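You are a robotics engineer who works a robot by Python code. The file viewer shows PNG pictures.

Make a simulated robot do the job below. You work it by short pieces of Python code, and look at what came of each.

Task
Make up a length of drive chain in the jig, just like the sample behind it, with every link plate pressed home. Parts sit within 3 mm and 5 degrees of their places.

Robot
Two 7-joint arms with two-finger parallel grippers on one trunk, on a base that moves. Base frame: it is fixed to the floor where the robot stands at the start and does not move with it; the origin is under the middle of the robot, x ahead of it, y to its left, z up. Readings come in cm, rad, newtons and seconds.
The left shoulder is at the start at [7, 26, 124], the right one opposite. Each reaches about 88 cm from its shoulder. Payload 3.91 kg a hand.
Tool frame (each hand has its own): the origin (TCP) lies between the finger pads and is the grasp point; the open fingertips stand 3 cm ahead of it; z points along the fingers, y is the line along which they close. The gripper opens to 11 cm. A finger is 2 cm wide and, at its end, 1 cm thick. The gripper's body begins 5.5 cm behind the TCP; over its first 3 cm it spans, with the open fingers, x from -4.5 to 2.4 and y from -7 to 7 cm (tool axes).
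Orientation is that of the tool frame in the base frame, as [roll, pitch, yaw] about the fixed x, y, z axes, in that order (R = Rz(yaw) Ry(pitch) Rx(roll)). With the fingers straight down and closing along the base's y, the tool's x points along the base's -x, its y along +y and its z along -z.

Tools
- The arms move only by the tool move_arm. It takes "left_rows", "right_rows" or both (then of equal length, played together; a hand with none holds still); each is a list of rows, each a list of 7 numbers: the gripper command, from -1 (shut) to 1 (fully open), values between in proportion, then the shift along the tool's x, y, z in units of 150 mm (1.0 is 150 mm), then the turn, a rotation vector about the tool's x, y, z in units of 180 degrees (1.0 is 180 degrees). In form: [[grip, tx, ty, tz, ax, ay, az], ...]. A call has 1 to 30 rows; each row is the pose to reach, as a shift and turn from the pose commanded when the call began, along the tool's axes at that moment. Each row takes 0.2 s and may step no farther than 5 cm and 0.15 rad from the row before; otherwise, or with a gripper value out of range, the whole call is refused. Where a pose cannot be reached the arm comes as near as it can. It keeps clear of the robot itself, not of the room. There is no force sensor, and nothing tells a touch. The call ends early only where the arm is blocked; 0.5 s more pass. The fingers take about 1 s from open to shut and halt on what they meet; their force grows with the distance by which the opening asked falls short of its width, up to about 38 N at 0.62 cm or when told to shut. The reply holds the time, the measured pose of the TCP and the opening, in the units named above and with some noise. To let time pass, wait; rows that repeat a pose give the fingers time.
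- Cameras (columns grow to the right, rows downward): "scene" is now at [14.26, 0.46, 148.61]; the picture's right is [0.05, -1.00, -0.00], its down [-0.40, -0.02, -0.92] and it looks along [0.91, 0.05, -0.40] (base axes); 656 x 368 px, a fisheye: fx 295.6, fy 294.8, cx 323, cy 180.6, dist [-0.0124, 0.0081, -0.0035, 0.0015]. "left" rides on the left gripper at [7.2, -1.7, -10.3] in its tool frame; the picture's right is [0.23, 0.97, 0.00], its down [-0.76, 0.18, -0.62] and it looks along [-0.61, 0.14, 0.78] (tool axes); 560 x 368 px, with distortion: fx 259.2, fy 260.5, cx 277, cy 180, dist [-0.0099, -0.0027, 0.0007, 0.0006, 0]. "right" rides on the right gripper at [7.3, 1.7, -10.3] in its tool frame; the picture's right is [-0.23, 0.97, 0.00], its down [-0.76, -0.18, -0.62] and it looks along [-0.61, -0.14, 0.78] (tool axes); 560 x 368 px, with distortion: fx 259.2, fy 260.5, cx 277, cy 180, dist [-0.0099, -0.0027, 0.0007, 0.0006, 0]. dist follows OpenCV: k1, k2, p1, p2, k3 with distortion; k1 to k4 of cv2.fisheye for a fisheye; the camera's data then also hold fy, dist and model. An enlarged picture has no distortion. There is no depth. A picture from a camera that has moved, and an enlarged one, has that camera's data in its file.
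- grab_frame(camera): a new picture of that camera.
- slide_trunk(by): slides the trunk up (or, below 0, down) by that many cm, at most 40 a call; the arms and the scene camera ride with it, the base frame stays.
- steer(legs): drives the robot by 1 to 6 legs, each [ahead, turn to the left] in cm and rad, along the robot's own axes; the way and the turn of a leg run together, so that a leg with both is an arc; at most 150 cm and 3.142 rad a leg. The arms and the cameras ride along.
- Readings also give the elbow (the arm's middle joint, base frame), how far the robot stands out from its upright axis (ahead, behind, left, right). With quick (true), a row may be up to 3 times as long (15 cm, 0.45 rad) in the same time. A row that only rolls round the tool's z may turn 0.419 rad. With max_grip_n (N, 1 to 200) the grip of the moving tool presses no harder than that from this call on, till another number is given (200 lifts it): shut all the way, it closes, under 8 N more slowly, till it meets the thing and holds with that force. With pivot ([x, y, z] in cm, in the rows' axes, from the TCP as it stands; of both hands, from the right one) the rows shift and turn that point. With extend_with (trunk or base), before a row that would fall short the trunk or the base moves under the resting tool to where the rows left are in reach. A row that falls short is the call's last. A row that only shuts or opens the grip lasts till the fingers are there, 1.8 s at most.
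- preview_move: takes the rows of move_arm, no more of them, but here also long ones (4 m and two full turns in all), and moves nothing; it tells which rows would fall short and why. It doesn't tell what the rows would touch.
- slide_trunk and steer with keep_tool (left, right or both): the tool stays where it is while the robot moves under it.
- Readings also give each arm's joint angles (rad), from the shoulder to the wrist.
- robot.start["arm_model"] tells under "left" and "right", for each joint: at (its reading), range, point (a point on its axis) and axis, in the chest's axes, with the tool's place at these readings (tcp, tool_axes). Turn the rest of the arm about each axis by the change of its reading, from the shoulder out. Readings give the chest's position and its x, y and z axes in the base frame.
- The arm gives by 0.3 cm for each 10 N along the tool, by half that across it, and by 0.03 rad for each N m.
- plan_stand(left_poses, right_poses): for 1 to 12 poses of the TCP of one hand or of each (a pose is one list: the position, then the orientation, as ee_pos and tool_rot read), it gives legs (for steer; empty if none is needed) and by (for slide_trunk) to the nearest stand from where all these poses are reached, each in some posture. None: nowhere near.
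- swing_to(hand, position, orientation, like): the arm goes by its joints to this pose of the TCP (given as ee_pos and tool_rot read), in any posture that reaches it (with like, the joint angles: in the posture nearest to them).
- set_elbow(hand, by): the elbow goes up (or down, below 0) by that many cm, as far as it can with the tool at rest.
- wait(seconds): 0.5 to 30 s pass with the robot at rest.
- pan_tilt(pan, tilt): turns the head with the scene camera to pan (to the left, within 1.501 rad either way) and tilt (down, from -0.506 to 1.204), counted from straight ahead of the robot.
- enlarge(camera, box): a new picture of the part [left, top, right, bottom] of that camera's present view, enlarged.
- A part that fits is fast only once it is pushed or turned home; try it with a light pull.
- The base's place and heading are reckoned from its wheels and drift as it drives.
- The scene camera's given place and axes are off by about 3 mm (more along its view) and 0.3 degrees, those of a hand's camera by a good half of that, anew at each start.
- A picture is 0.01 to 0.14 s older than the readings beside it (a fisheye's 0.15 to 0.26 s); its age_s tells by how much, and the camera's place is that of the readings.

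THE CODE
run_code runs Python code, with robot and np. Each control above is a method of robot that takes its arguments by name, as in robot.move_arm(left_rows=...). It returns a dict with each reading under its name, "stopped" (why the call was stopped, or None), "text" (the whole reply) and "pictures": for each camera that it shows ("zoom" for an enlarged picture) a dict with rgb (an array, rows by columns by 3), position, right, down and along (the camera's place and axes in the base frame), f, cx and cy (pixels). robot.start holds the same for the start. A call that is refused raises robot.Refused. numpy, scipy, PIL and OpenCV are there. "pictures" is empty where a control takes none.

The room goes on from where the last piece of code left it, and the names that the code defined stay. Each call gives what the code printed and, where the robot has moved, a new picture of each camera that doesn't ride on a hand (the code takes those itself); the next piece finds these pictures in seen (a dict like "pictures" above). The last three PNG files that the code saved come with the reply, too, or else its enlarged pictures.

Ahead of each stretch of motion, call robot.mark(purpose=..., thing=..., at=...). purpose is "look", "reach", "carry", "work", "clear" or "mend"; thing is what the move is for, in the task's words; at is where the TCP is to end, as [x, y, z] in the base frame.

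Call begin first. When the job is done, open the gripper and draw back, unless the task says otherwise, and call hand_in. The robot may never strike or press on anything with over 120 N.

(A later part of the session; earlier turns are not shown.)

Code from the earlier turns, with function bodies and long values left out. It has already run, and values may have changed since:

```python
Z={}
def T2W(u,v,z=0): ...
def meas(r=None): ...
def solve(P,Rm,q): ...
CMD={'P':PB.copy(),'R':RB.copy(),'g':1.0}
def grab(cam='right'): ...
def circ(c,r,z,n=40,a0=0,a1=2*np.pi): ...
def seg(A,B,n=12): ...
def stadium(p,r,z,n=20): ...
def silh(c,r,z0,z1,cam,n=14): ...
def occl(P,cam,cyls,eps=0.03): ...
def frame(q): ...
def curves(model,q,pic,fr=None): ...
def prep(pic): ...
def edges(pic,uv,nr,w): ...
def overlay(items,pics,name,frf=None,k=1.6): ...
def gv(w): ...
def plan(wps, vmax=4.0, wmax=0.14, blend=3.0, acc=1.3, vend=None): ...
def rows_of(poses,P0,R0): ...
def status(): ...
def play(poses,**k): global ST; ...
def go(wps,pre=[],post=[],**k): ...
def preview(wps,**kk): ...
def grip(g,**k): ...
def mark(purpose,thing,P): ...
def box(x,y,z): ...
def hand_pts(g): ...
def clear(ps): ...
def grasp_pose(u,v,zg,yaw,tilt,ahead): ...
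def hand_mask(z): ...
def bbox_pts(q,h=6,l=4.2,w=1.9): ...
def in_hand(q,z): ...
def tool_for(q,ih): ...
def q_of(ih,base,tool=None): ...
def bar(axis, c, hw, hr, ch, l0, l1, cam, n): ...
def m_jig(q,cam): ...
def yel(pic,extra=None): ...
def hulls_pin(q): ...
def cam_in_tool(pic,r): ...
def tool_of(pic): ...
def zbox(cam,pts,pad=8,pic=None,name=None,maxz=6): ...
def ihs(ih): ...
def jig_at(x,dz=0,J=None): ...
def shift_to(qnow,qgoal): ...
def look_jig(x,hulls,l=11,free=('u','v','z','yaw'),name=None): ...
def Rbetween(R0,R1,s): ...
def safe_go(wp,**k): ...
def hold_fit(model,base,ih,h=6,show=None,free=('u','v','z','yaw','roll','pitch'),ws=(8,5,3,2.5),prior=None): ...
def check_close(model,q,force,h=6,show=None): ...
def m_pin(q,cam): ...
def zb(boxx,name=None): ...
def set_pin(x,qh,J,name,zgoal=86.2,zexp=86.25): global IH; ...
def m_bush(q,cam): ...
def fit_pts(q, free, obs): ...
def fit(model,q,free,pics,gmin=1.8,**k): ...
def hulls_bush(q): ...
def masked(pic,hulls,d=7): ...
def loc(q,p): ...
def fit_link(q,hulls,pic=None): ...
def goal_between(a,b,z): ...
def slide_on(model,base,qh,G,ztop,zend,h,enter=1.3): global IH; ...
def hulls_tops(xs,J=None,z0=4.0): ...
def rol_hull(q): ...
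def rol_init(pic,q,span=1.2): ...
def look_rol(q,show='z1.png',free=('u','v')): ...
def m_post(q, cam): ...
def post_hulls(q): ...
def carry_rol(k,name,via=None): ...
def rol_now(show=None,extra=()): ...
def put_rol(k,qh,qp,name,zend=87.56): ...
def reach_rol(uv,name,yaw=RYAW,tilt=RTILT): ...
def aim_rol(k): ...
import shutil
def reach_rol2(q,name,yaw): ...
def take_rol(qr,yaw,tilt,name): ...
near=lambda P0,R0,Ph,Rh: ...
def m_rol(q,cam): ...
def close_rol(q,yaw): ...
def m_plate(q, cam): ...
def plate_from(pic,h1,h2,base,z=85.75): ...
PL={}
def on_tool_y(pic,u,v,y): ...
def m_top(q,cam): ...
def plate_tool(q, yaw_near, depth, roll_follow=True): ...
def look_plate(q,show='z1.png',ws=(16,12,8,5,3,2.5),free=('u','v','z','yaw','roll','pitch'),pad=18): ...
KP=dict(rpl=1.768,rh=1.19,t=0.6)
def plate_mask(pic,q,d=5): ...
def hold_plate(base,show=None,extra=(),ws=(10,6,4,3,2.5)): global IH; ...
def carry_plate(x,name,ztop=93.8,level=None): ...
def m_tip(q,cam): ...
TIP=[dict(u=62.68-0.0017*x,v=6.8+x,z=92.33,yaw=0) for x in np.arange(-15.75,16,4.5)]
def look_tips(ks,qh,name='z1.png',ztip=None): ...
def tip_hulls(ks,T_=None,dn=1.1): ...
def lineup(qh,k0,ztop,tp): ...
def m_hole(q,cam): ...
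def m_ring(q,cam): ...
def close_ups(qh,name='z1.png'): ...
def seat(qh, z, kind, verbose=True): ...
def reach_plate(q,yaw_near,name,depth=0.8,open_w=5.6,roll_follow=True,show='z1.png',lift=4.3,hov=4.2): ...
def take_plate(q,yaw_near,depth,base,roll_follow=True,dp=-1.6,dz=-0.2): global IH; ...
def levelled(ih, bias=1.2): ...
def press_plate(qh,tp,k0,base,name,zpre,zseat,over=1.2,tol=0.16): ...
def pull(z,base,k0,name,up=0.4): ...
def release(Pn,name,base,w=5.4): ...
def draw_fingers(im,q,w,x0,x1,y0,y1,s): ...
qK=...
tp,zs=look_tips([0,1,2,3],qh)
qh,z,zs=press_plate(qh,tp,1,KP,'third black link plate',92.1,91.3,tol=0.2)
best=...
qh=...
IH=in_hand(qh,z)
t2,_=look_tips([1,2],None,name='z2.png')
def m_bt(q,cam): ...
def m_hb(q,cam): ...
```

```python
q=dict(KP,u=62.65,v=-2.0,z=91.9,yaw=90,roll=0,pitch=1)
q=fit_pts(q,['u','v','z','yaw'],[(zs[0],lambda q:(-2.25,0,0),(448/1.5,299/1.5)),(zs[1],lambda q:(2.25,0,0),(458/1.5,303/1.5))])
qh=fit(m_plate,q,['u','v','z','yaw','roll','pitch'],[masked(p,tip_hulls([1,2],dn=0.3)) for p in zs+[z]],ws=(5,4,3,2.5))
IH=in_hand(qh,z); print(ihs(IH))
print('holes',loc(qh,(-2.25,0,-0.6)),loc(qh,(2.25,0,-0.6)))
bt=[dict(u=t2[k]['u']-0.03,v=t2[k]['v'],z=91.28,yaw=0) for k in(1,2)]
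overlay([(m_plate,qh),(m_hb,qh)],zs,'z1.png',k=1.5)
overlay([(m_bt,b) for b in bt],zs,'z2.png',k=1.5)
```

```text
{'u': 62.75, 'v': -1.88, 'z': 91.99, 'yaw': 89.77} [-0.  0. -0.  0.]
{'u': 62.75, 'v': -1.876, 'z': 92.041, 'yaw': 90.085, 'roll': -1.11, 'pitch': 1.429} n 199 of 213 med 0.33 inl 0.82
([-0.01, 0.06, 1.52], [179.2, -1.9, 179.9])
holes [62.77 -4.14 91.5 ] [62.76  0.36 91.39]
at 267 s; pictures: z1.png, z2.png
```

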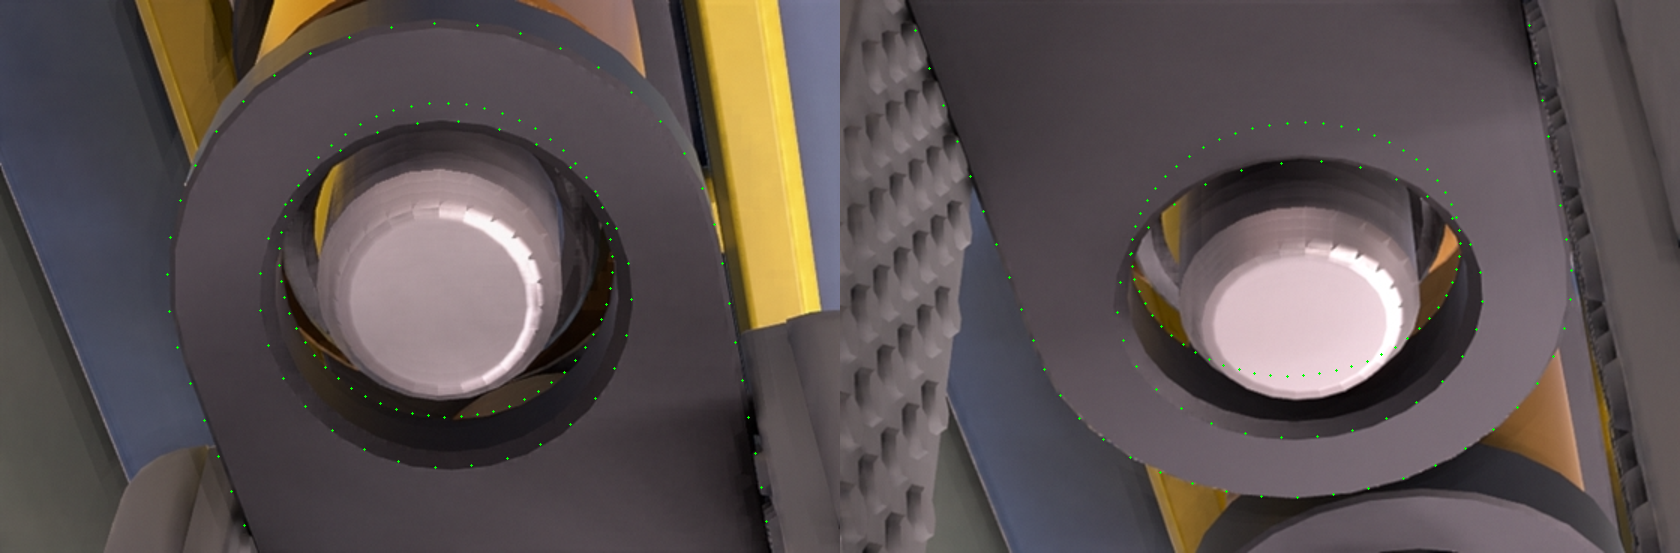

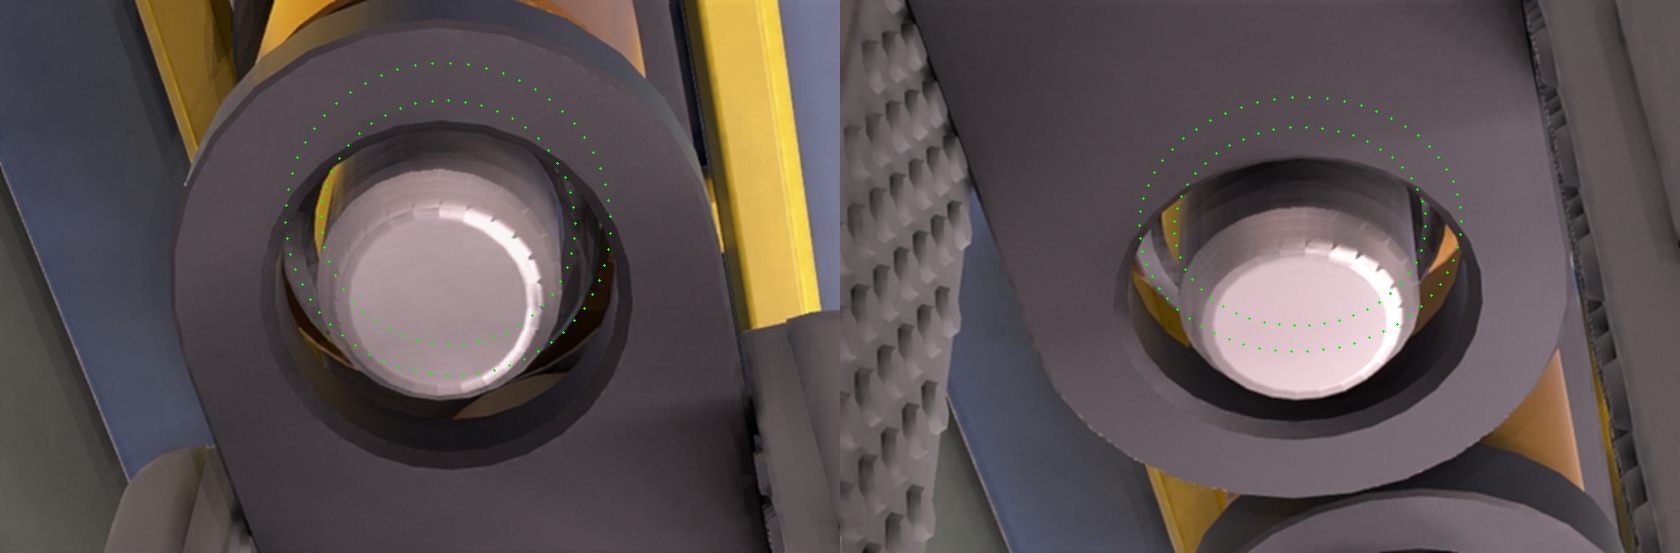

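```python
def m_bring(q,cam):
    # both bush ends (outer and inner edge), origin between them
    cs=[]; cyl=[]
    for s in(1,-1):
        c=(s*2.25,0); cs+=[circ(c,1.085,-0.05,70),circ(c,0.86,-0.04,56)]; cyl.append((c,0.8,-1,1.0))
    return cs,cyl
Pc=np.r_[CMD['P'][:2],93.5]
mark('mend','third black link plate, landed on the bush ends',Pc+T2W(0,-0.2,-0.6))
go([(Pc+[0,0,0.2],CMD['R'],None),(Pc+T2W(0.0,-0.2,0.2),CMD['R'],None)],vmax=0.7,acc=0.35,blend=0.1)
qh,z=hold_plate(KP,extra=tip_hulls([1,2],dn=0.3),ws=(5,4,3,2.5)); zs=close_ups(qh,'z2.png')
qb=fit(m_bring,dict(u=62.73,v=-2.05,z=91.28,yaw=90),['u','v','yaw'],[plate_mask(p,qh,3) for p in zs],ws=(14,10,6,4,3))
print('holes',loc(qh,(-2.25,0,-0.6)),loc(qh,(2.25,0,-0.6)),'bushes',loc(qb,(-2.25,0,0)),loc(qb,(2.25,0,0)))
overlay([(m_hb,qh),(m_bring,qb)],zs,'z1.png',k=1.5)
```

```text
t 267.7 TCP(T) [62.74 -2.42 93.86] dev(T) [0.08 0.04 0.16] rot dev mrad [ 1. -1.  1.] grip 3.54 q [ 1.32  0.49 -1.95  1.73 -1.1  -0.3   1.98] chest z 141.02 stopped None
{'u': 62.587, 'v': -2.465, 'z': 92.283, 'yaw': 90.105, 'roll': -1.626, 'pitch': 0.879} n 89 of 93 med 0.29 inl 0.87
  in hand ([-0.08, 0.05, 1.63], [178.5, -1.4, 179.9])
{'u': 62.644, 'v': -2.128, 'yaw': 89.998} n 73 of 89 med 0.86 inl 0.59
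holes [62.61 -4.72 91.72] [62.6  -0.22 91.65] bushes [62.64 -4.38 91.28] [62.64  0.12 91.28]
at 268 s; pictures: scene, z2.png, z1.png
```

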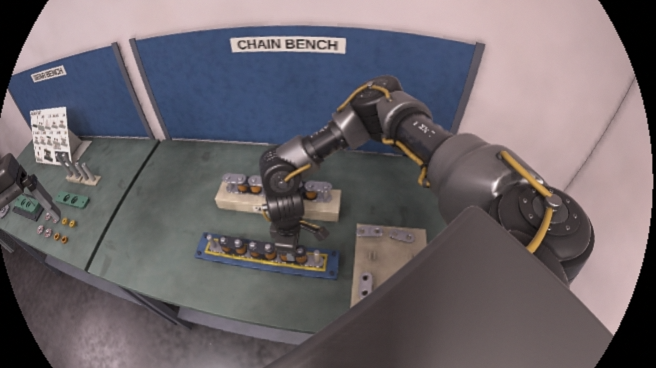

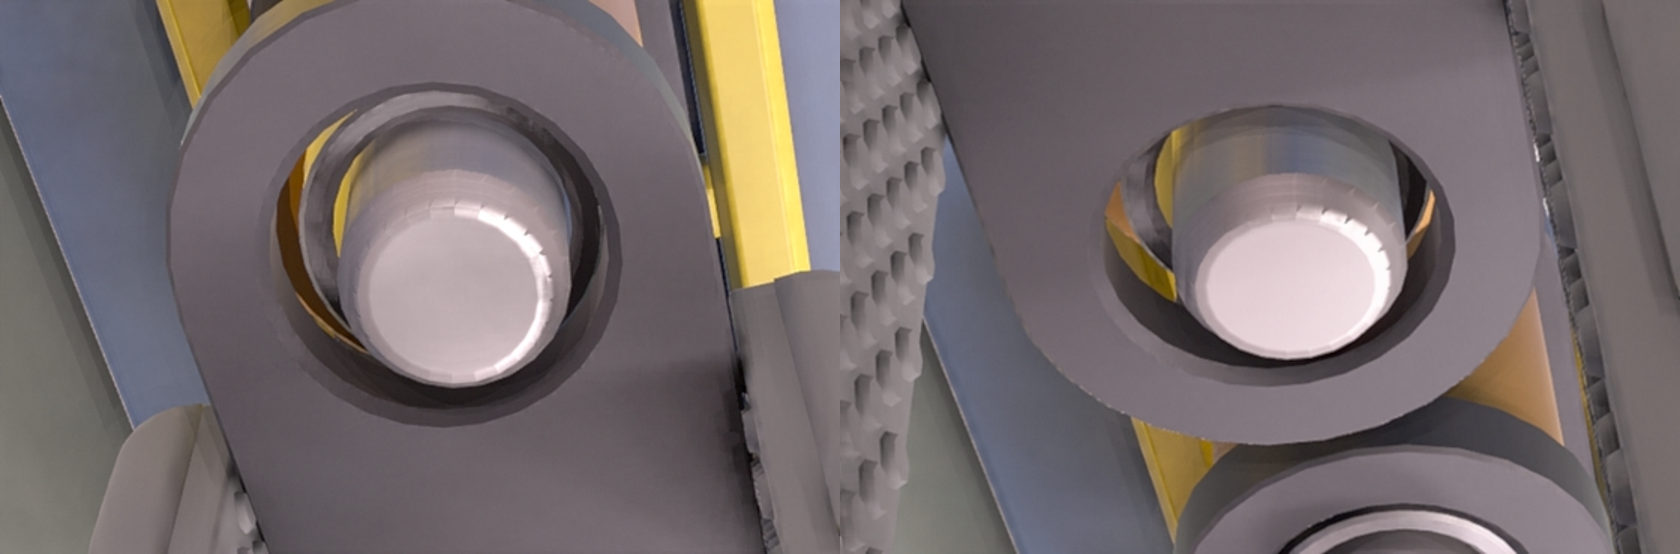

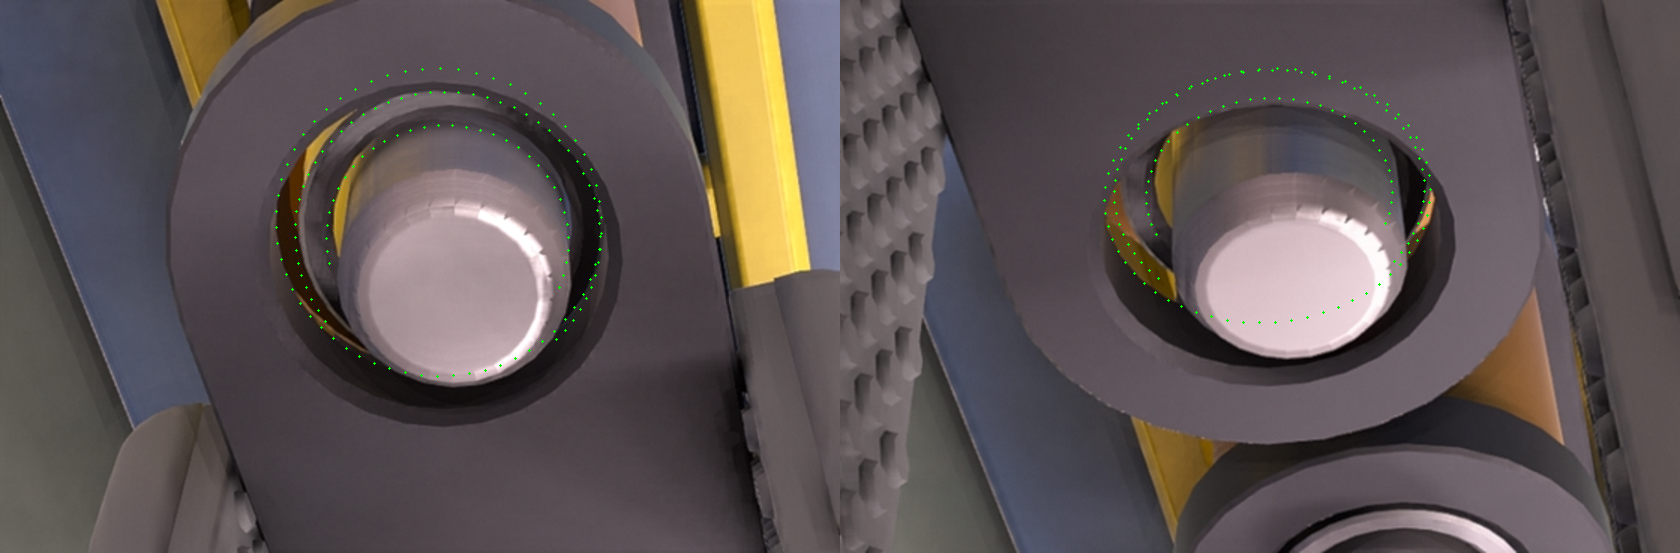

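```python
P1=CMD['P'].copy()
go([(P1+T2W(0,0.06,-0.42),CMD['R'],None),(P1+T2W(0,0.24,-0.55),CMD['R'],None)],vmax=0.15,acc=0.2,blend=0.05)
qh,z=hold_plate(KP,extra=tip_hulls([1,2],dn=0.5),ws=(8,5,4,3,2.5)); zs=close_ups(qh,'z1.png'); print('tool z',z['tool'][0][2].round(2),'cmd',CMD['P'][2].round(2))
```

```text
t 269.0 TCP(T) [62.76 -2.14 93.22] dev(T) [0.09 0.08 0.07] rot dev mrad [-2.  0. -1.] grip 3.54 q [ 1.3   0.48 -1.95  1.7  -1.09 -0.3   1.96] chest z 140.97 stopped None
{'u': 62.731, 'v': -2.136, 'z': 91.723, 'yaw': 89.762, 'roll': 0.595, 'pitch': 1.574} n 89 of 91 med 0.28 inl 0.83
  in hand ([-0.03, 0.04, 1.53], [-179.3, -2.0, -179.8])
tool z 93.26 cmd 93.15
at 269 s; pictures: scene, z1.png
```

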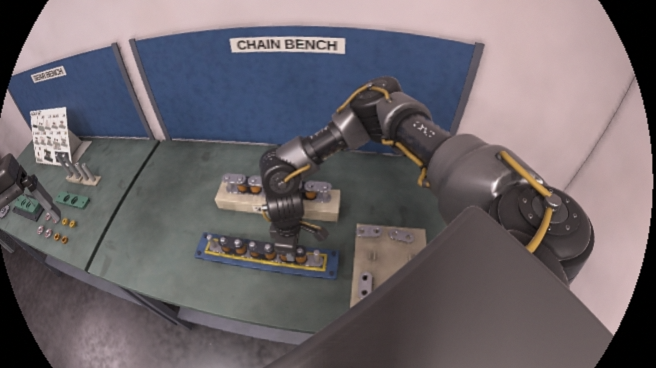

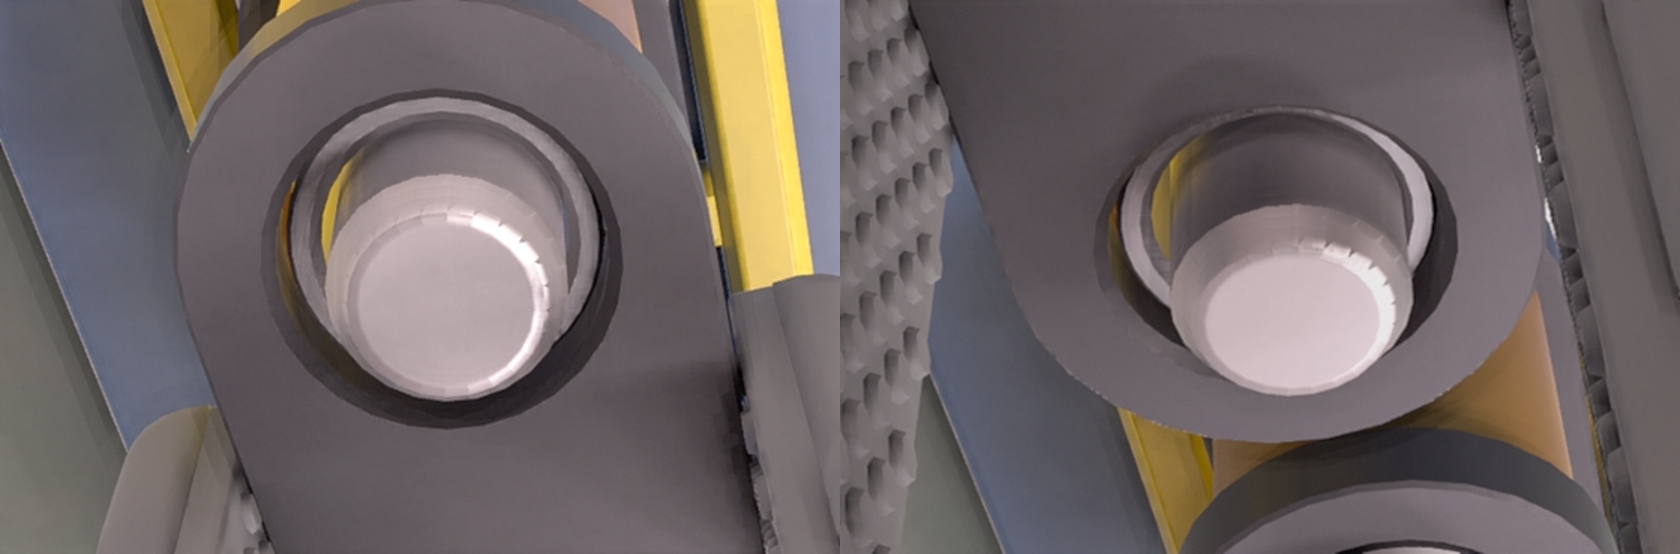

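```python
mark('work','press the third black link plate home',CMD['P']-[0,0,0.3])
go([(CMD['P']-[0,0,1.4],CMD['R'],None)],vmax=0.45,acc=0.25)
qh,z=hold_plate(KP,extra=tip_hulls([1,2],dn=1.0),ws=(8,5,4,3,2.5)); zs=close_ups(qh,'z1.png'); print('tool z',z['tool'][0][2].round(2),'cmd',CMD['P'][2].round(2))
qs_,m=seat(qh,zs+[z],'K')
```

```text
t 270.3 TCP(T) [62.67 -2.2  92.93] dev(T) [0.   0.02 1.18] rot dev mrad [ 2. -2. -2.] grip 3.54 q [ 1.29  0.48 -1.95  1.68 -1.08 -0.3   1.95] chest z 141.13 stopped None
{'u': 62.649, 'v': -2.148, 'z': 91.495, 'yaw': 89.746, 'roll': 0.757, 'pitch': 1.295} n 83 of 83 med 0.26 inl 0.83
  in hand ([-0.01, 0.04, 1.52], [-179.1, -1.9, -179.7])
tool z 93.02 cmd 91.75
{'u': 62.632, 'v': -2.148, 'z': 91.502, 'yaw': 89.921, 'roll': -0.061, 'pitch': 1.282, 'hpf': 1.048, 'hpn': 1.046, 'hbf': -0.031, 'hbn': 0.018, 'oyf': 0.035, 'oyn': -0.025} n 474 of 521 med 0.49 inl 0.74
at 270 s; pictures: scene, z1.png
```

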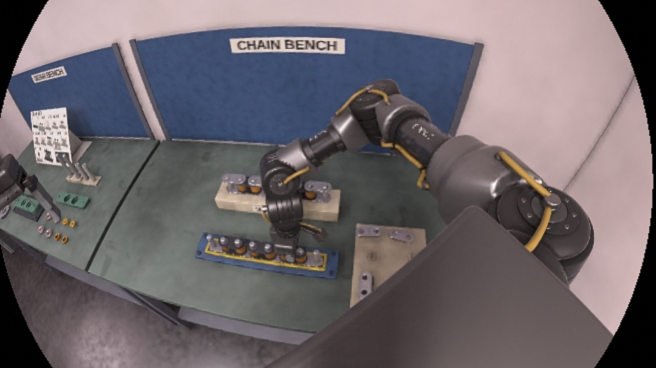

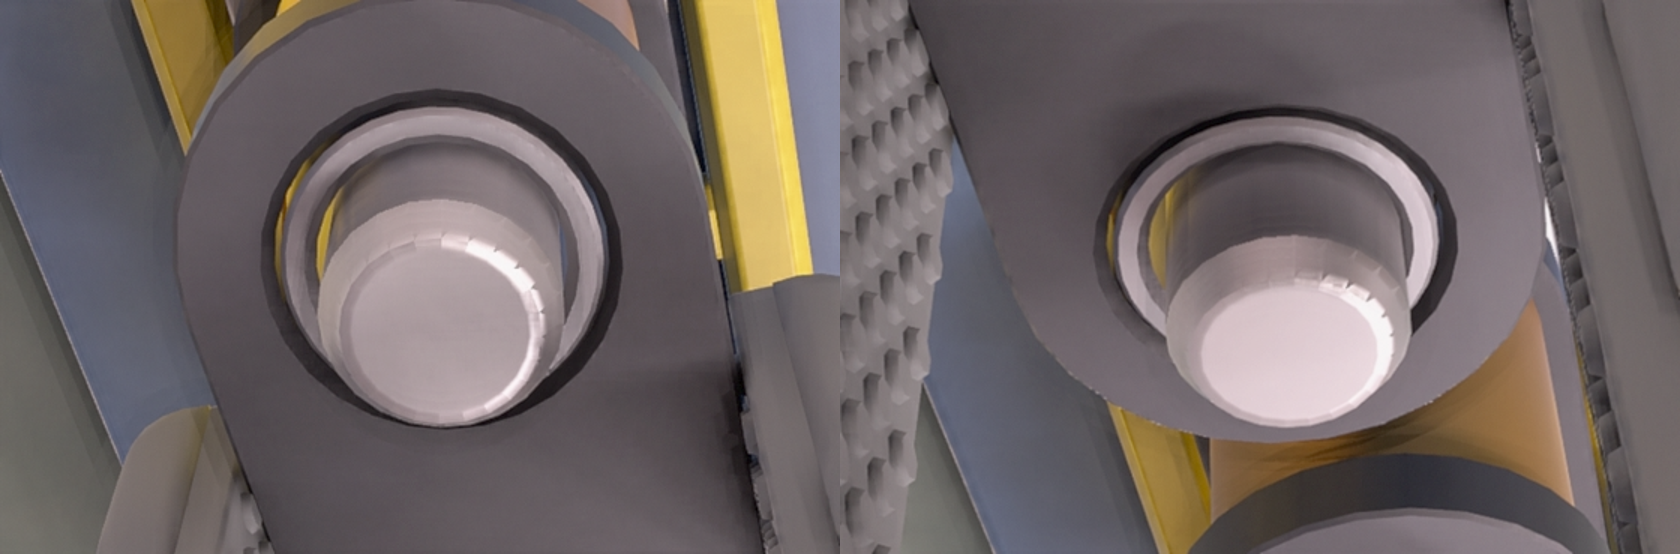

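```python
Pn,qh,z,zs=pull(z,KP,1,'third black link plate',up=0.3)
```

```text
t 271.6 TCP(T) [62.72 -2.2  93.29] dev(T) [ 0.05  0.03 -0.03] rot dev mrad [ 1. -1.  0.] grip 3.54 q [ 1.3   0.48 -1.94  1.71 -1.09 -0.31  1.96] chest z 140.93 stopped None
{'u': 62.64, 'v': -2.14, 'z': 91.843, 'yaw': 89.861, 'roll': 0.741, 'pitch': 1.441} n 90 of 93 med 0.27 inl 0.86
  in hand ([-0.02, 0.04, 1.53], [-179.1, -1.9, -179.7])
rose by 0.36
at 272 s; pictures: scene, z1.png, z2.png
```

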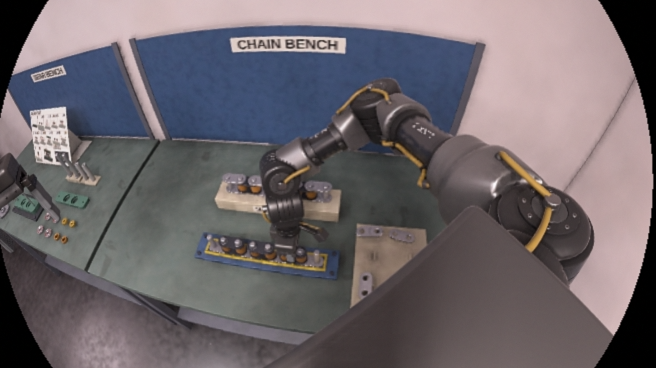

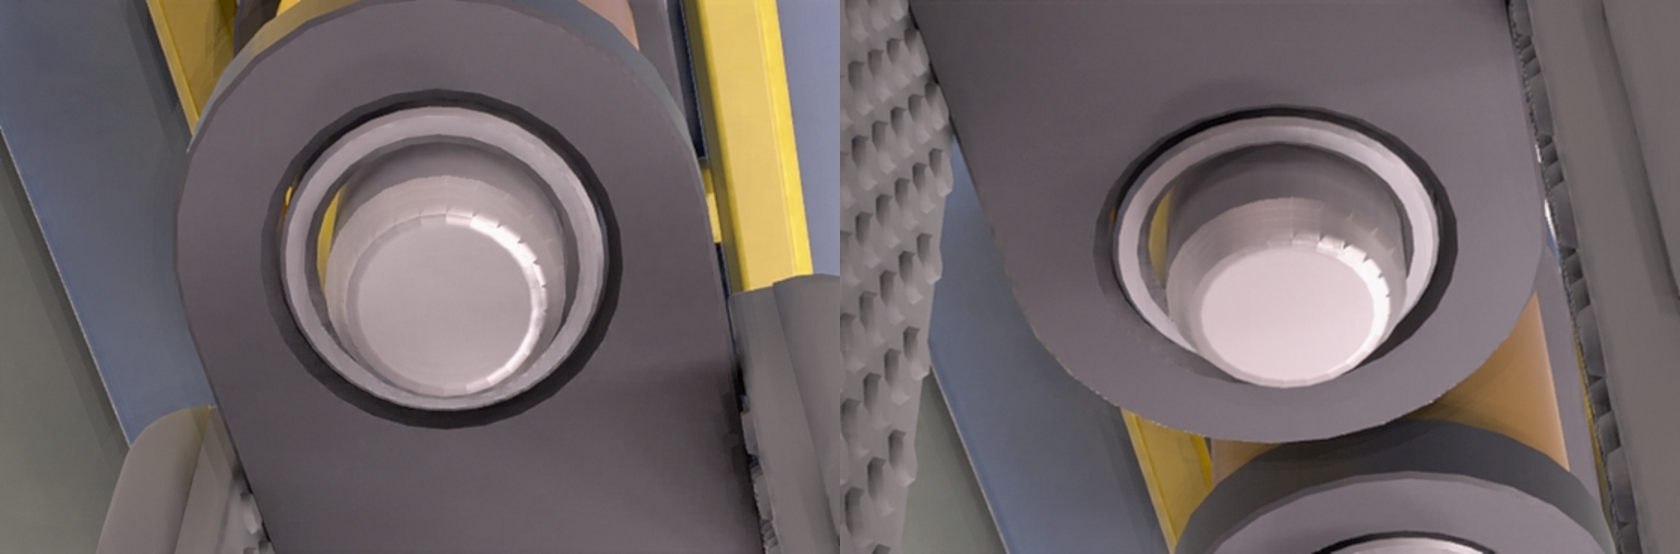

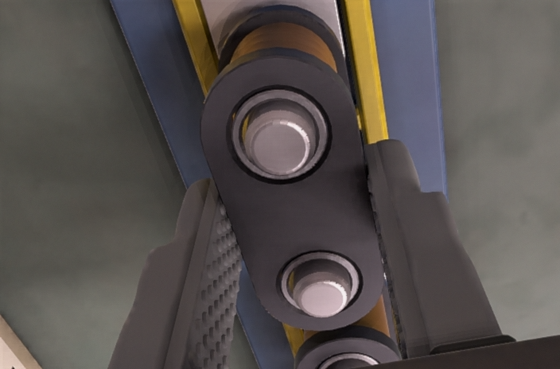

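```python
release(Pn,'third black link plate',KP)
GP=dict(rpl=1.775,rh=0.905,t=0.6)
def multi(q,pics,free=('u','v','z','yaw','roll','pitch'),offs=(0,0.25,-0.25),ws=(12,8,5,3,2.5)):
    best=None
    for du in offs:
        for dv in offs:
            r=fit(m_plate,dict(q,u=q['u']+du,v=q['v']+dv),list(free),pics,ws=ws,verbose=False)
            if best is None or r['_in']*r['_n']>best['_in']*best['_n']: best=r
    print({k:round(best[k],2) for k in free},'n',best['_n'],'med %.2f inl %.2f'%(best['_med'],best['_in'])); return best
PL['G4']=multi(dict(PL['G4'],**GP,u=74.5,v=-33.3,z=86.0,roll=0,pitch=0),[Z['hG4a']])
PL['G2']=multi(dict(PL['G2'],**GP,z=86.9,roll=0,pitch=0),[Z['hG2b']],free=('u','v','z','yaw','roll','pitch','rh','rpl'))
PL['G1']=multi(dict(PL['G1'],**GP,u=56.9,v=-22.7,z=86.6),[Z['hG1a']])
overlay([(m_plate,PL[k]) for k in('G4','G2','G1')],[Z['hG4a'],Z['hG2b'],Z['hG1a'],Z['hG2a']],'z1.png',k=1.25)
```

```text
t 272.4 TCP(T) [62.79 -2.11 93.07] dev(T) [0.13 0.11 0.1 ] rot dev mrad [1. 1. 0.] grip 3.54 q [ 1.29  0.48 -1.95  1.7  -1.09 -0.31  1.95] chest z 140.94 stopped None
t 273.2 TCP(T) [62.75 -2.29 93.15] dev(T) [ 0.08 -0.06  0.18] rot dev mrad [1. 1. 0.] grip 5.44 q [ 1.29  0.48 -1.94  1.7  -1.09 -0.3   1.95] chest z 140.95 stopped None
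{'u': 74.18, 'v': -33.11, 'z': 86.15, 'yaw': 76.61, 'roll': -0.51, 'pitch': 0.31} n 76 med 0.31 inl 0.85
{'u': 54.53, 'v': -36.77, 'z': 86.48, 'yaw': -3.03, 'roll': -0.84, 'pitch': 0.34, 'rh': 0.82, 'rpl': 1.82} n 124 med 0.21 inl 0.98
{'u': 56.91, 'v': -22.64, 'z': 86.44, 'yaw': 0.03, 'roll': -20.2, 'pitch': -0.25} n 92 med 0.12 inl 0.99
at 273 s; pictures: scene, z1.png
```

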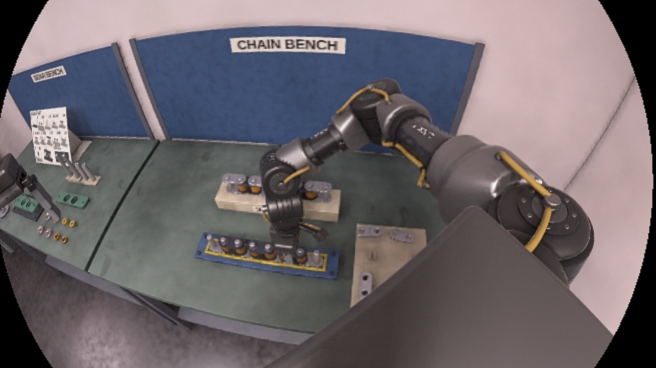

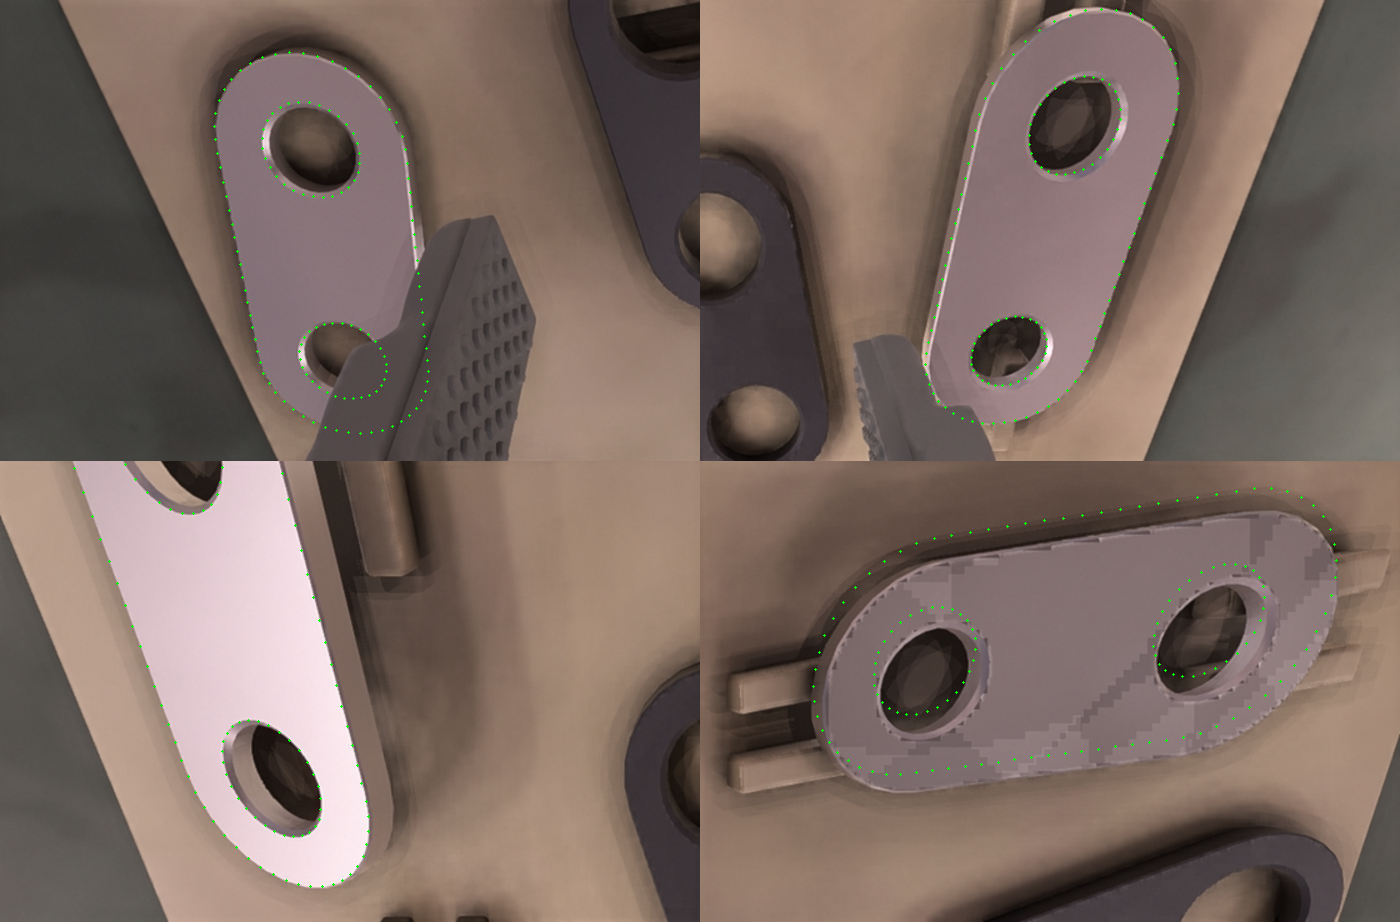

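```python
def m_plate(q,cam):
    p=4.5; cs=stadium(p,q['rpl'],0,22)
    for s in(1,-1):
        cs.append(circ((s*p/2,0),q['rh'],0,30))
        if 'rb' in q: cs.append(circ((s*p/2,0),q['rb'],-0.1,26))
    return cs,[]
GP=dict(rpl=1.79,rh=0.905,rb=0.8,t=0.6)
q=multi(dict(PL['G2'],**GP,z=86.9,v=-36.6,roll=0,pitch=0),[Z['hG2a']],free=('u','v','z','yaw','roll','pitch','rh','rpl','rb'))
qG,Z['hG2c']=reach_plate(dict(GP,u=54.5,v=-36.65,z=86.9,yaw=-3.2,roll=0,pitch=0),180,'first grey link plate',depth=0.9,open_w=5.2,hov=3.8,lift=4.8)
qG=multi(qG,[Z['hG2c']],free=('u','v','z','yaw','roll','pitch','rh','rpl','rb')); overlay([(m_plate,qG)],[Z['hG2c']],'z1.png')
```

```text
{'u': 54.38, 'v': -36.45, 'z': 86.45, 'yaw': -2.74, 'roll': -0.11, 'pitch': -0.02, 'rh': 0.82, 'rpl': 1.83, 'rb': 0.8} n 171 med 0.35 inl 0.90
17 rows: every row is in reach
max u 69.2  min z 89.6
16 rows: every row is in reach
t 276.8 TCP(T) [ 54.73 -36.66  92.6 ] dev(T) [ 0.23 -0.01 -0.  ] rot dev mrad [-3. -2.  2.] grip 5.24 q [ 0.93  1.3  -2.15  2.33 -0.57 -0.84 -0.14] chest z 141.12 stopped None
{'u': 54.573, 'v': -36.652, 'z': 86.873, 'yaw': 176.959, 'roll': -0.549, 'pitch': 1.827} n 187 of 188 med 0.26 inl 0.90
{'u': 54.47, 'v': -36.62, 'z': 86.55, 'yaw': 177.18, 'roll': -1.1, 'pitch': 0.33, 'rh': 0.81, 'rpl': 1.82, 'rb': 0.8} n 183 med 0.26 inl 0.91
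at 277 s; pictures: scene, z2.png, z1.png
```

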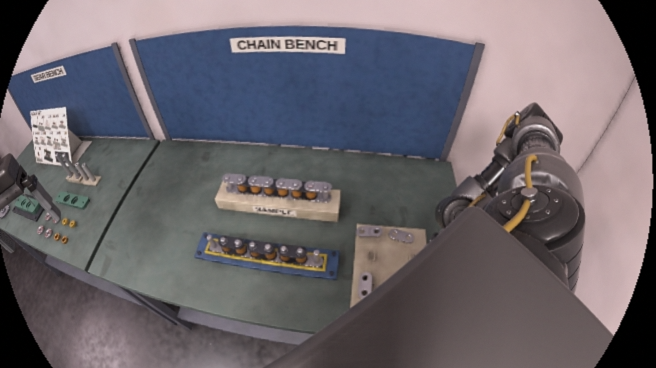

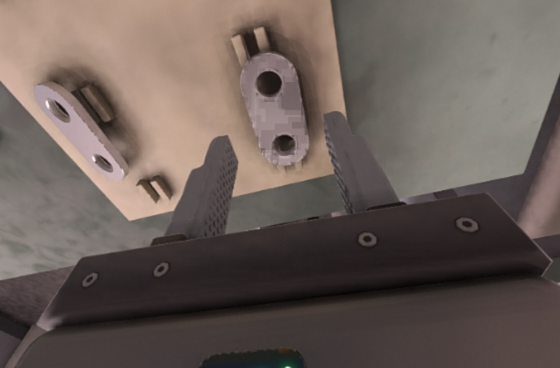

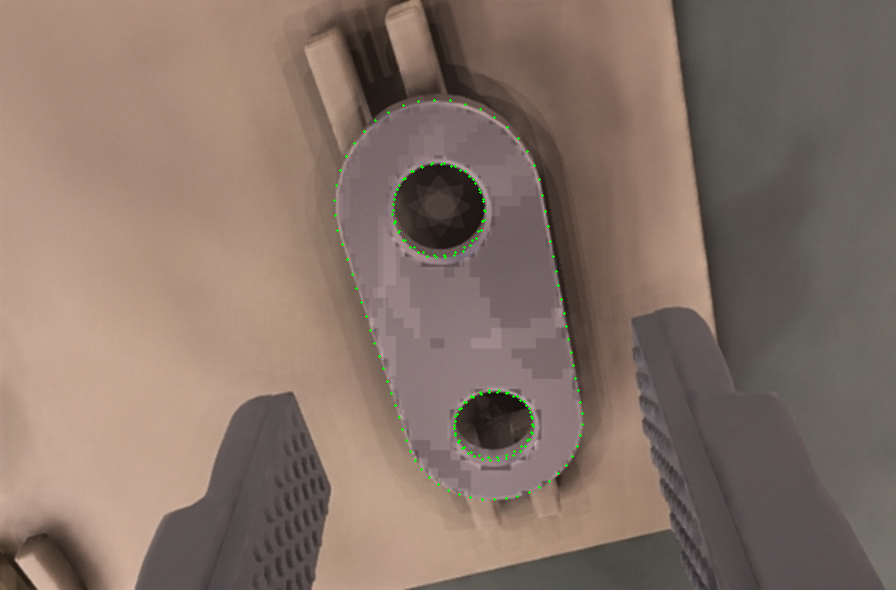

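```python
def m_g(q,cam):
    cs=stadium(4.5,q['rpl'],-q['ce'],22)
    for s in(1,-1): cs+=[circ((s*2.25,0),q['rb']+q['c'],0,30),circ((s*2.25,0),q['rb'],-q['c'],30)]
    return cs,[]
zz=zbox('right',bbox_pts(qG,h=0.1),pad=3); Z['hG2d']=zz
for p in(zz,Z['hG2c'],Z['hG2a'],Z['hG2b']):
    q0_=multi(dict(GP,u=54.5,v=-36.62,z=86.8,yaw=177,roll=0,pitch=0),[p],free=('u','v','z','yaw'))
    r_=fit(m_g,dict(q0_,c=0.11,ce=0.03),['u','v','z','yaw','rpl','rb','c'],[p],ws=(3,2.5,2),prior={'c':0.02})
overlay([(m_g,r_)],[p],'z2.png'); Z['hG1b']=zb([20,68,145,195],'z3.png')
```

```text
{'u': 54.53, 'v': -36.64, 'z': 86.79, 'yaw': 177.22} n 182 med 0.49 inl 0.80
{'u': 54.452, 'v': -36.615, 'z': 86.576, 'yaw': 177.155, 'rpl': 1.826, 'rb': 0.819, 'c': 0.097} n 189 of 196 med 0.22 inl 0.93
{'u': 54.52, 'v': -36.63, 'z': 86.74, 'yaw': 177.17} n 185 med 0.49 inl 0.86
{'u': 54.457, 'v': -36.613, 'z': 86.586, 'yaw': 177.091, 'rpl': 1.826, 'rb': 0.815, 'c': 0.098} n 188 of 196 med 0.20 inl 0.94
{'u': 54.54, 'v': -36.51, 'z': 86.83, 'yaw': 177.58} n 167 med 0.38 inl 0.81
{'u': 54.398, 'v': -36.451, 'z': 86.541, 'yaw': 177.275, 'rpl': 1.823, 'rb': 0.823, 'c': 0.092} n 191 of 196 med 0.30 inl 0.90
{'u': 54.55, 'v': -36.75, 'z': 86.62, 'yaw': 177.17} n 169 med 0.47 inl 0.80
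{'u': 54.535, 'v': -36.743, 'z': 86.6, 'yaw': 177.174, 'rpl': 1.817, 'rb': 0.821, 'c': 0.094} n 175 of 183 med 0.22 inl 0.93
at 277 s; pictures: z2.png, z3.png
```

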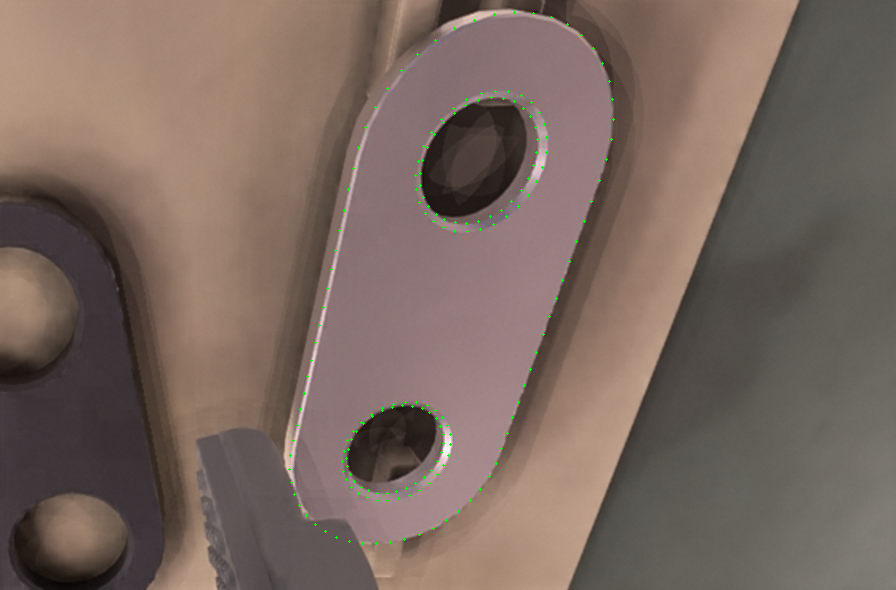

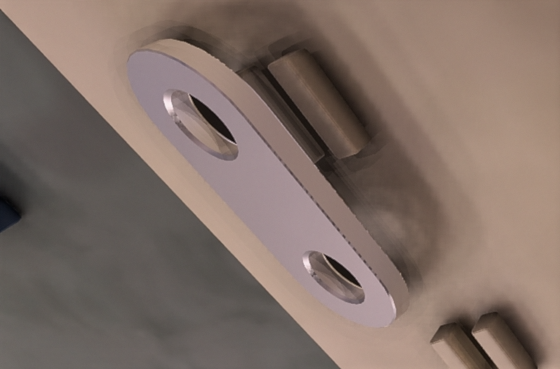

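```python
_mk=m_plate
def m_plate(q,cam): return m_g(q,cam) if 'ce' in q else _mk(q,cam)
GP=dict(rpl=1.823,rb=0.82,c=0.095,ce=0.03,rh=0.915,t=0.6)
qG=fit(m_plate,dict(GP,u=54.45,v=-36.615,z=86.58,yaw=177.15,roll=0,pitch=0),['u','v','z','yaw','roll','pitch'],[Z['hG2d']],ws=(4,3,2.5))
take_plate(dict(qG,roll=0,pitch=0),180,0.9,GP,dp=0,dz=0); shutil.copy('z1.png','z3.png')
carry_plate(4.5,'first grey link plate onto its pins',ztop=93.7,level=levelled(IH,0))
qh,z=hold_plate(GP,show='z2.png')
tp,zs=look_tips([3,4,5,6],qh)
print('holes',loc(qh,(-2.25,0,-0.3)),loc(qh,(2.25,0,-0.3)))
```

```text
{'u': 54.463, 'v': -36.62, 'z': 86.606, 'yaw': 177.144, 'roll': -0.623, 'pitch': 0.324} n 190 of 196 med 0.22 inl 0.92
TCP z 88.51
t 278.2 TCP(T) [ 54.45 -36.62  88.58] dev(T) [-0.01  0.    0.07] rot dev mrad [-3. -2. -6.] grip 5.24 q [ 0.83  1.23 -2.14  2.2  -0.41 -0.83 -0.24] chest z 141.11 stopped None
{'u': 54.482, 'v': -36.625, 'z': 86.679, 'yaw': 177.132, 'roll': 0.04, 'pitch': 0.5} n 191 of 196 med 0.21 inl 0.89
t 279.0 TCP(T) [ 54.46 -36.61  88.57] dev(T) [-0.    0.01  0.06] rot dev mrad [-5. -2.  4.] grip 3.56 q [ 0.82  1.23 -2.14  2.2  -0.41 -0.83 -0.25] chest z 141.11 stopped None
{'u': 54.517, 'v': -36.707, 'z': 86.693, 'yaw': 177.172, 'roll': 0.17, 'pitch': 0.291} n 163 of 168 med 0.19 inl 0.88
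([-0.02, 0.02, 1.98], [-180.0, -0.2, -180.0])
[[54.4, -36.6, 87.3], [54.7, -36.0, 91.7], [56.6, -30.6, 92.8], [58.7, -25.0, 93.6], [60.7, -19.3, 94.3], [62.5, -13.4, 94.9], [62.7, -5.9, 94.9], [62.7, 1.7, 94.8], [62.7, 8.6, 94.6], [62.7, 11.2, 93.7]]
max u 69.2  min z 86.4
19 rows: every row is in reach
t 283.3 TCP(T) [62.75 11.22 95.64] dev(T) [ 0.06 -0.   -0.04] rot dev mrad [ 0.  3. -2.] grip 3.55 q [ 1.35  0.16 -1.9   1.23 -1.16 -0.09  1.86] chest z 140.88 stopped None
{'u': 62.784, 'v': 11.385, 'z': 93.782, 'yaw': 89.865, 'roll': 0.022, 'pitch': -0.328} n 160 of 168 med 0.19 inl 0.93
  in hand ([-0.05, 0.02, 2.02], [179.9, 0.1, 179.9])
3 {'u': 62.658, 'v': 4.748} n 37 of 49 med 1.24 inl 0.46
4 {'u': 62.639, 'v': 9.119} n 27 of 28 med 0.26 inl 0.90
5 {'u': 62.741, 'v': 13.619} n 16 of 16 med 0.52 inl 0.61
6 {'u': 62.667, 'v': 17.997} n 32 of 43 med 0.63 inl 0.65
holes [62.78  9.14 93.47] [62.79 13.64 93.5 ]
at 283 s; pictures: scene, z3.png, z2.png, z1.png
```

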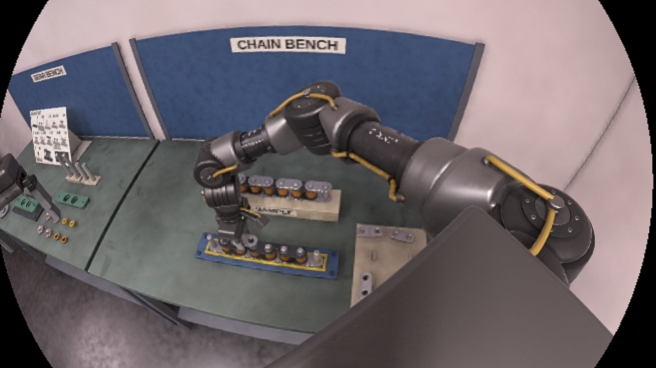

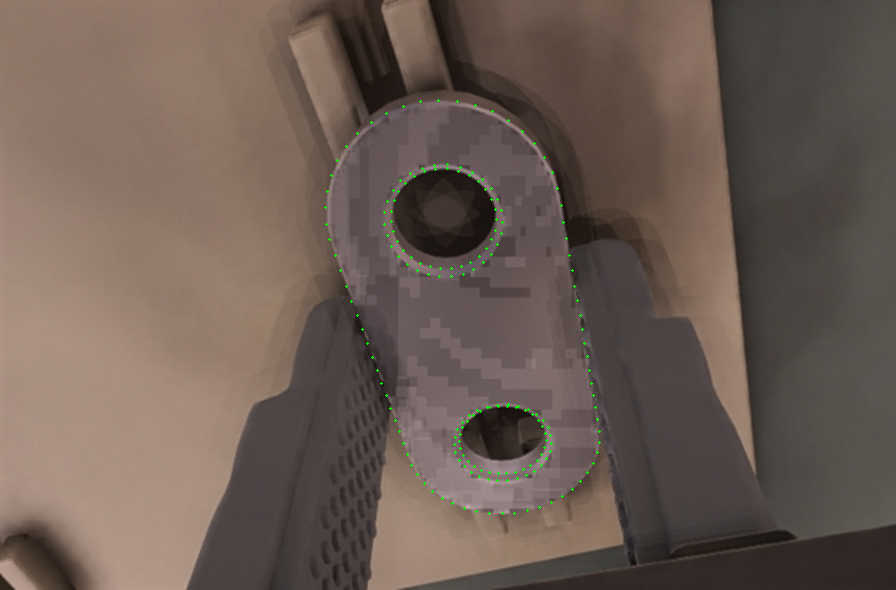

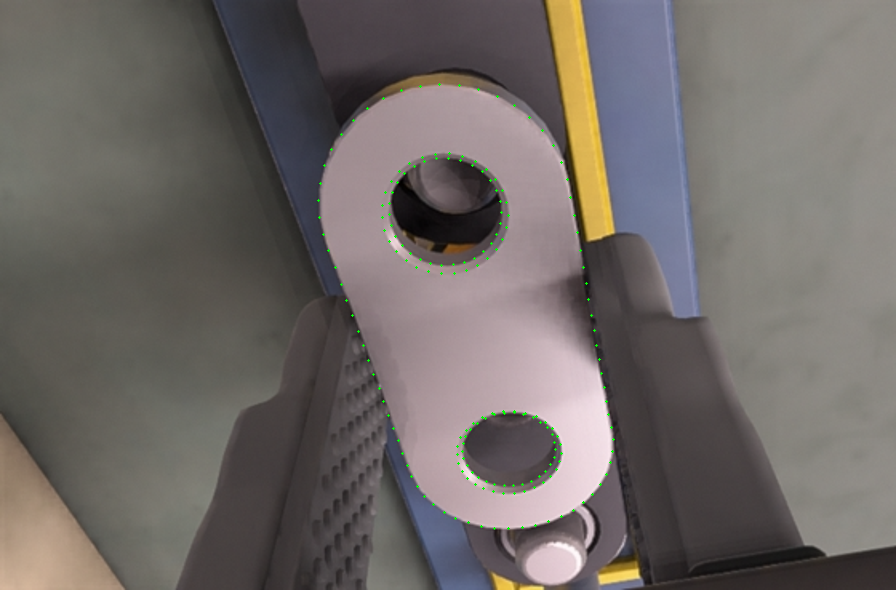

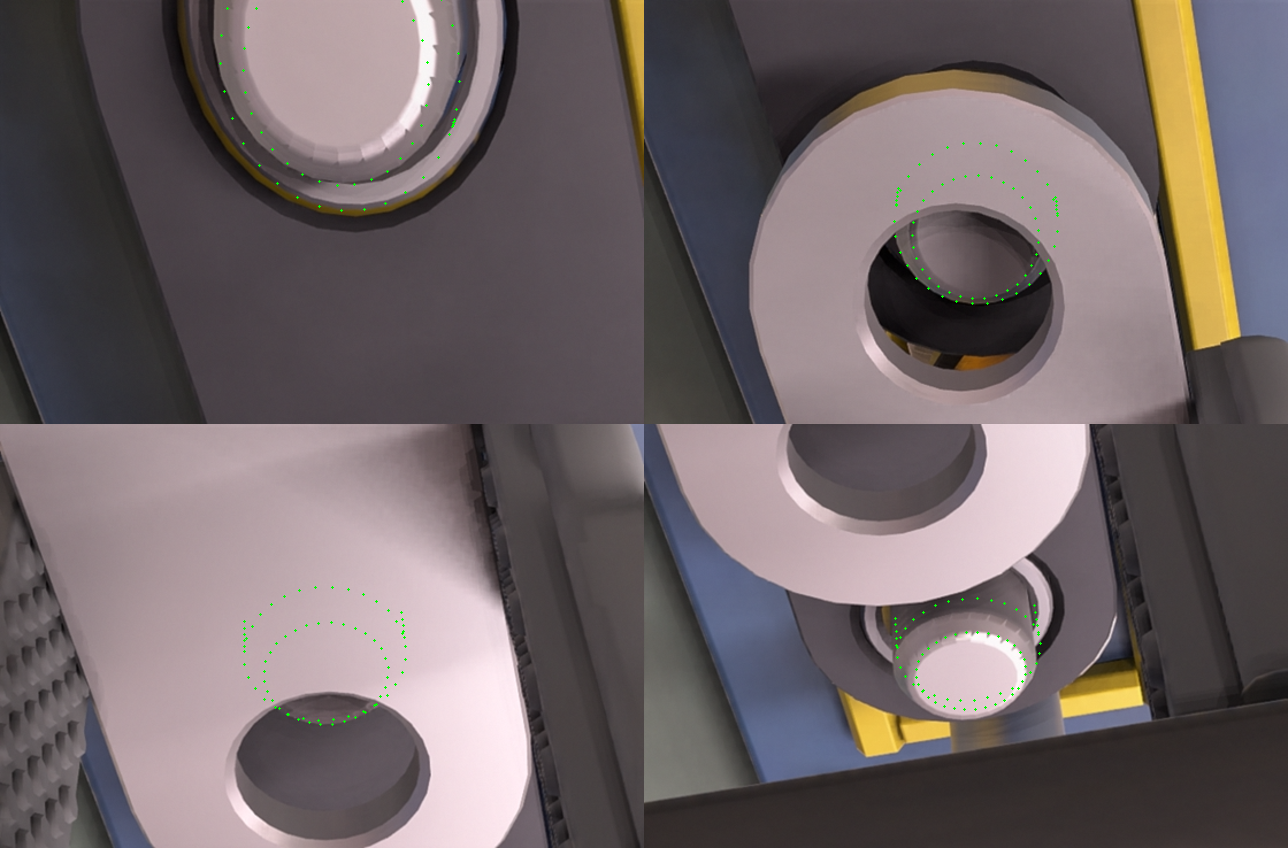

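```python
def m_gs(q,cam):
    cs,_=m_g(q,cam); cyl=[]
    for s,n in((1,'f'),(-1,'n')):
        c=(s*2.25,0); cs.append(circ(c,0.545,q['hp'+n],30))
        cyl.append((c,0.785,-1,q['hp'+n]-0.2)); cyl.append((c,0.6,-1,q['hp'+n]-0.03))
    return cs,cyl
def seat_g(qh,pics,h0=0.43,name='z2.png'):
    best=None
    for h in(h0,h0-0.2,h0+0.2):
        q=fit(m_gs,dict(qh,hpf=h,hpn=h),['u','v','z','yaw','roll','pitch','hpf','hpn'],pics,ws=(8,5,3,2.5),verbose=False)
        if best is None or q['_in']*q['_n']>best['_in']*best['_n']: best=q
    q=best; print('  pins over plate: near %.2f far %.2f'%(q['hpn'],q['hpf']),'z %.2f pitch %.1f roll %.1f inl %.2f'%(q['z'],q['pitch'],q['roll'],q['_in']))
    if name: overlay([(m_gs,q)],pics[:2],name,k=1.3)
    return q
def start_g(qh,tp,k0,name):
    for k in(k0,k0+1): TIP[k].update(u=tp[k]['u'],v=tp[k]['v'])
    Pp,Rp=lineup(qh,k0,92.45,tp)
    mark('work','press the '+name+' home',Pp-[0,0,0.6])
    go([(Pp+[0,0,0.7],Rp,None),(Pp,Rp,None)],vmax=0.5,acc=0.3,blend=0.2)
    q,z=hold_plate(GP,ws=(8,5,3,2.5)); zs=close_ups(q,'z3.png'); print('give',(z['tool'][0][2]-CMD['P'][2]).round(2))
    qs=seat_g(q,zs+[z],-0.15); return q,qs,z
tp[5]['u']=62.7
qh,qs,z=start_g(qh,tp,4,'first grey link plate')
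```

```text
{'u': np.float64(62.67), 'v': np.float64(11.369), 'z': 92.45, 'yaw': np.float64(89.224)}
t 284.4 TCP(T) [62.67 11.13 94.39] dev(T) [ 0.09 -0.08  0.04] rot dev mrad [-2.  3. -1.] grip 3.55 q [ 1.33  0.15 -1.9   1.2  -1.14 -0.09  1.85] chest z 140.88 stopped None
{'u': 62.783, 'v': 11.29, 'z': 92.55, 'yaw': 89.329, 'roll': -0.055, 'pitch': -0.171} n 156 of 167 med 0.17 inl 0.91
  in hand ([-0.05, 0.02, 2.02], [179.9, 0.1, 179.9])
give 0.22
  pins over plate: near -0.09 far -0.16 z 92.58 pitch -0.1 roll 0.0 inl 0.83
at 284 s; pictures: scene, z3.png, z2.png
```

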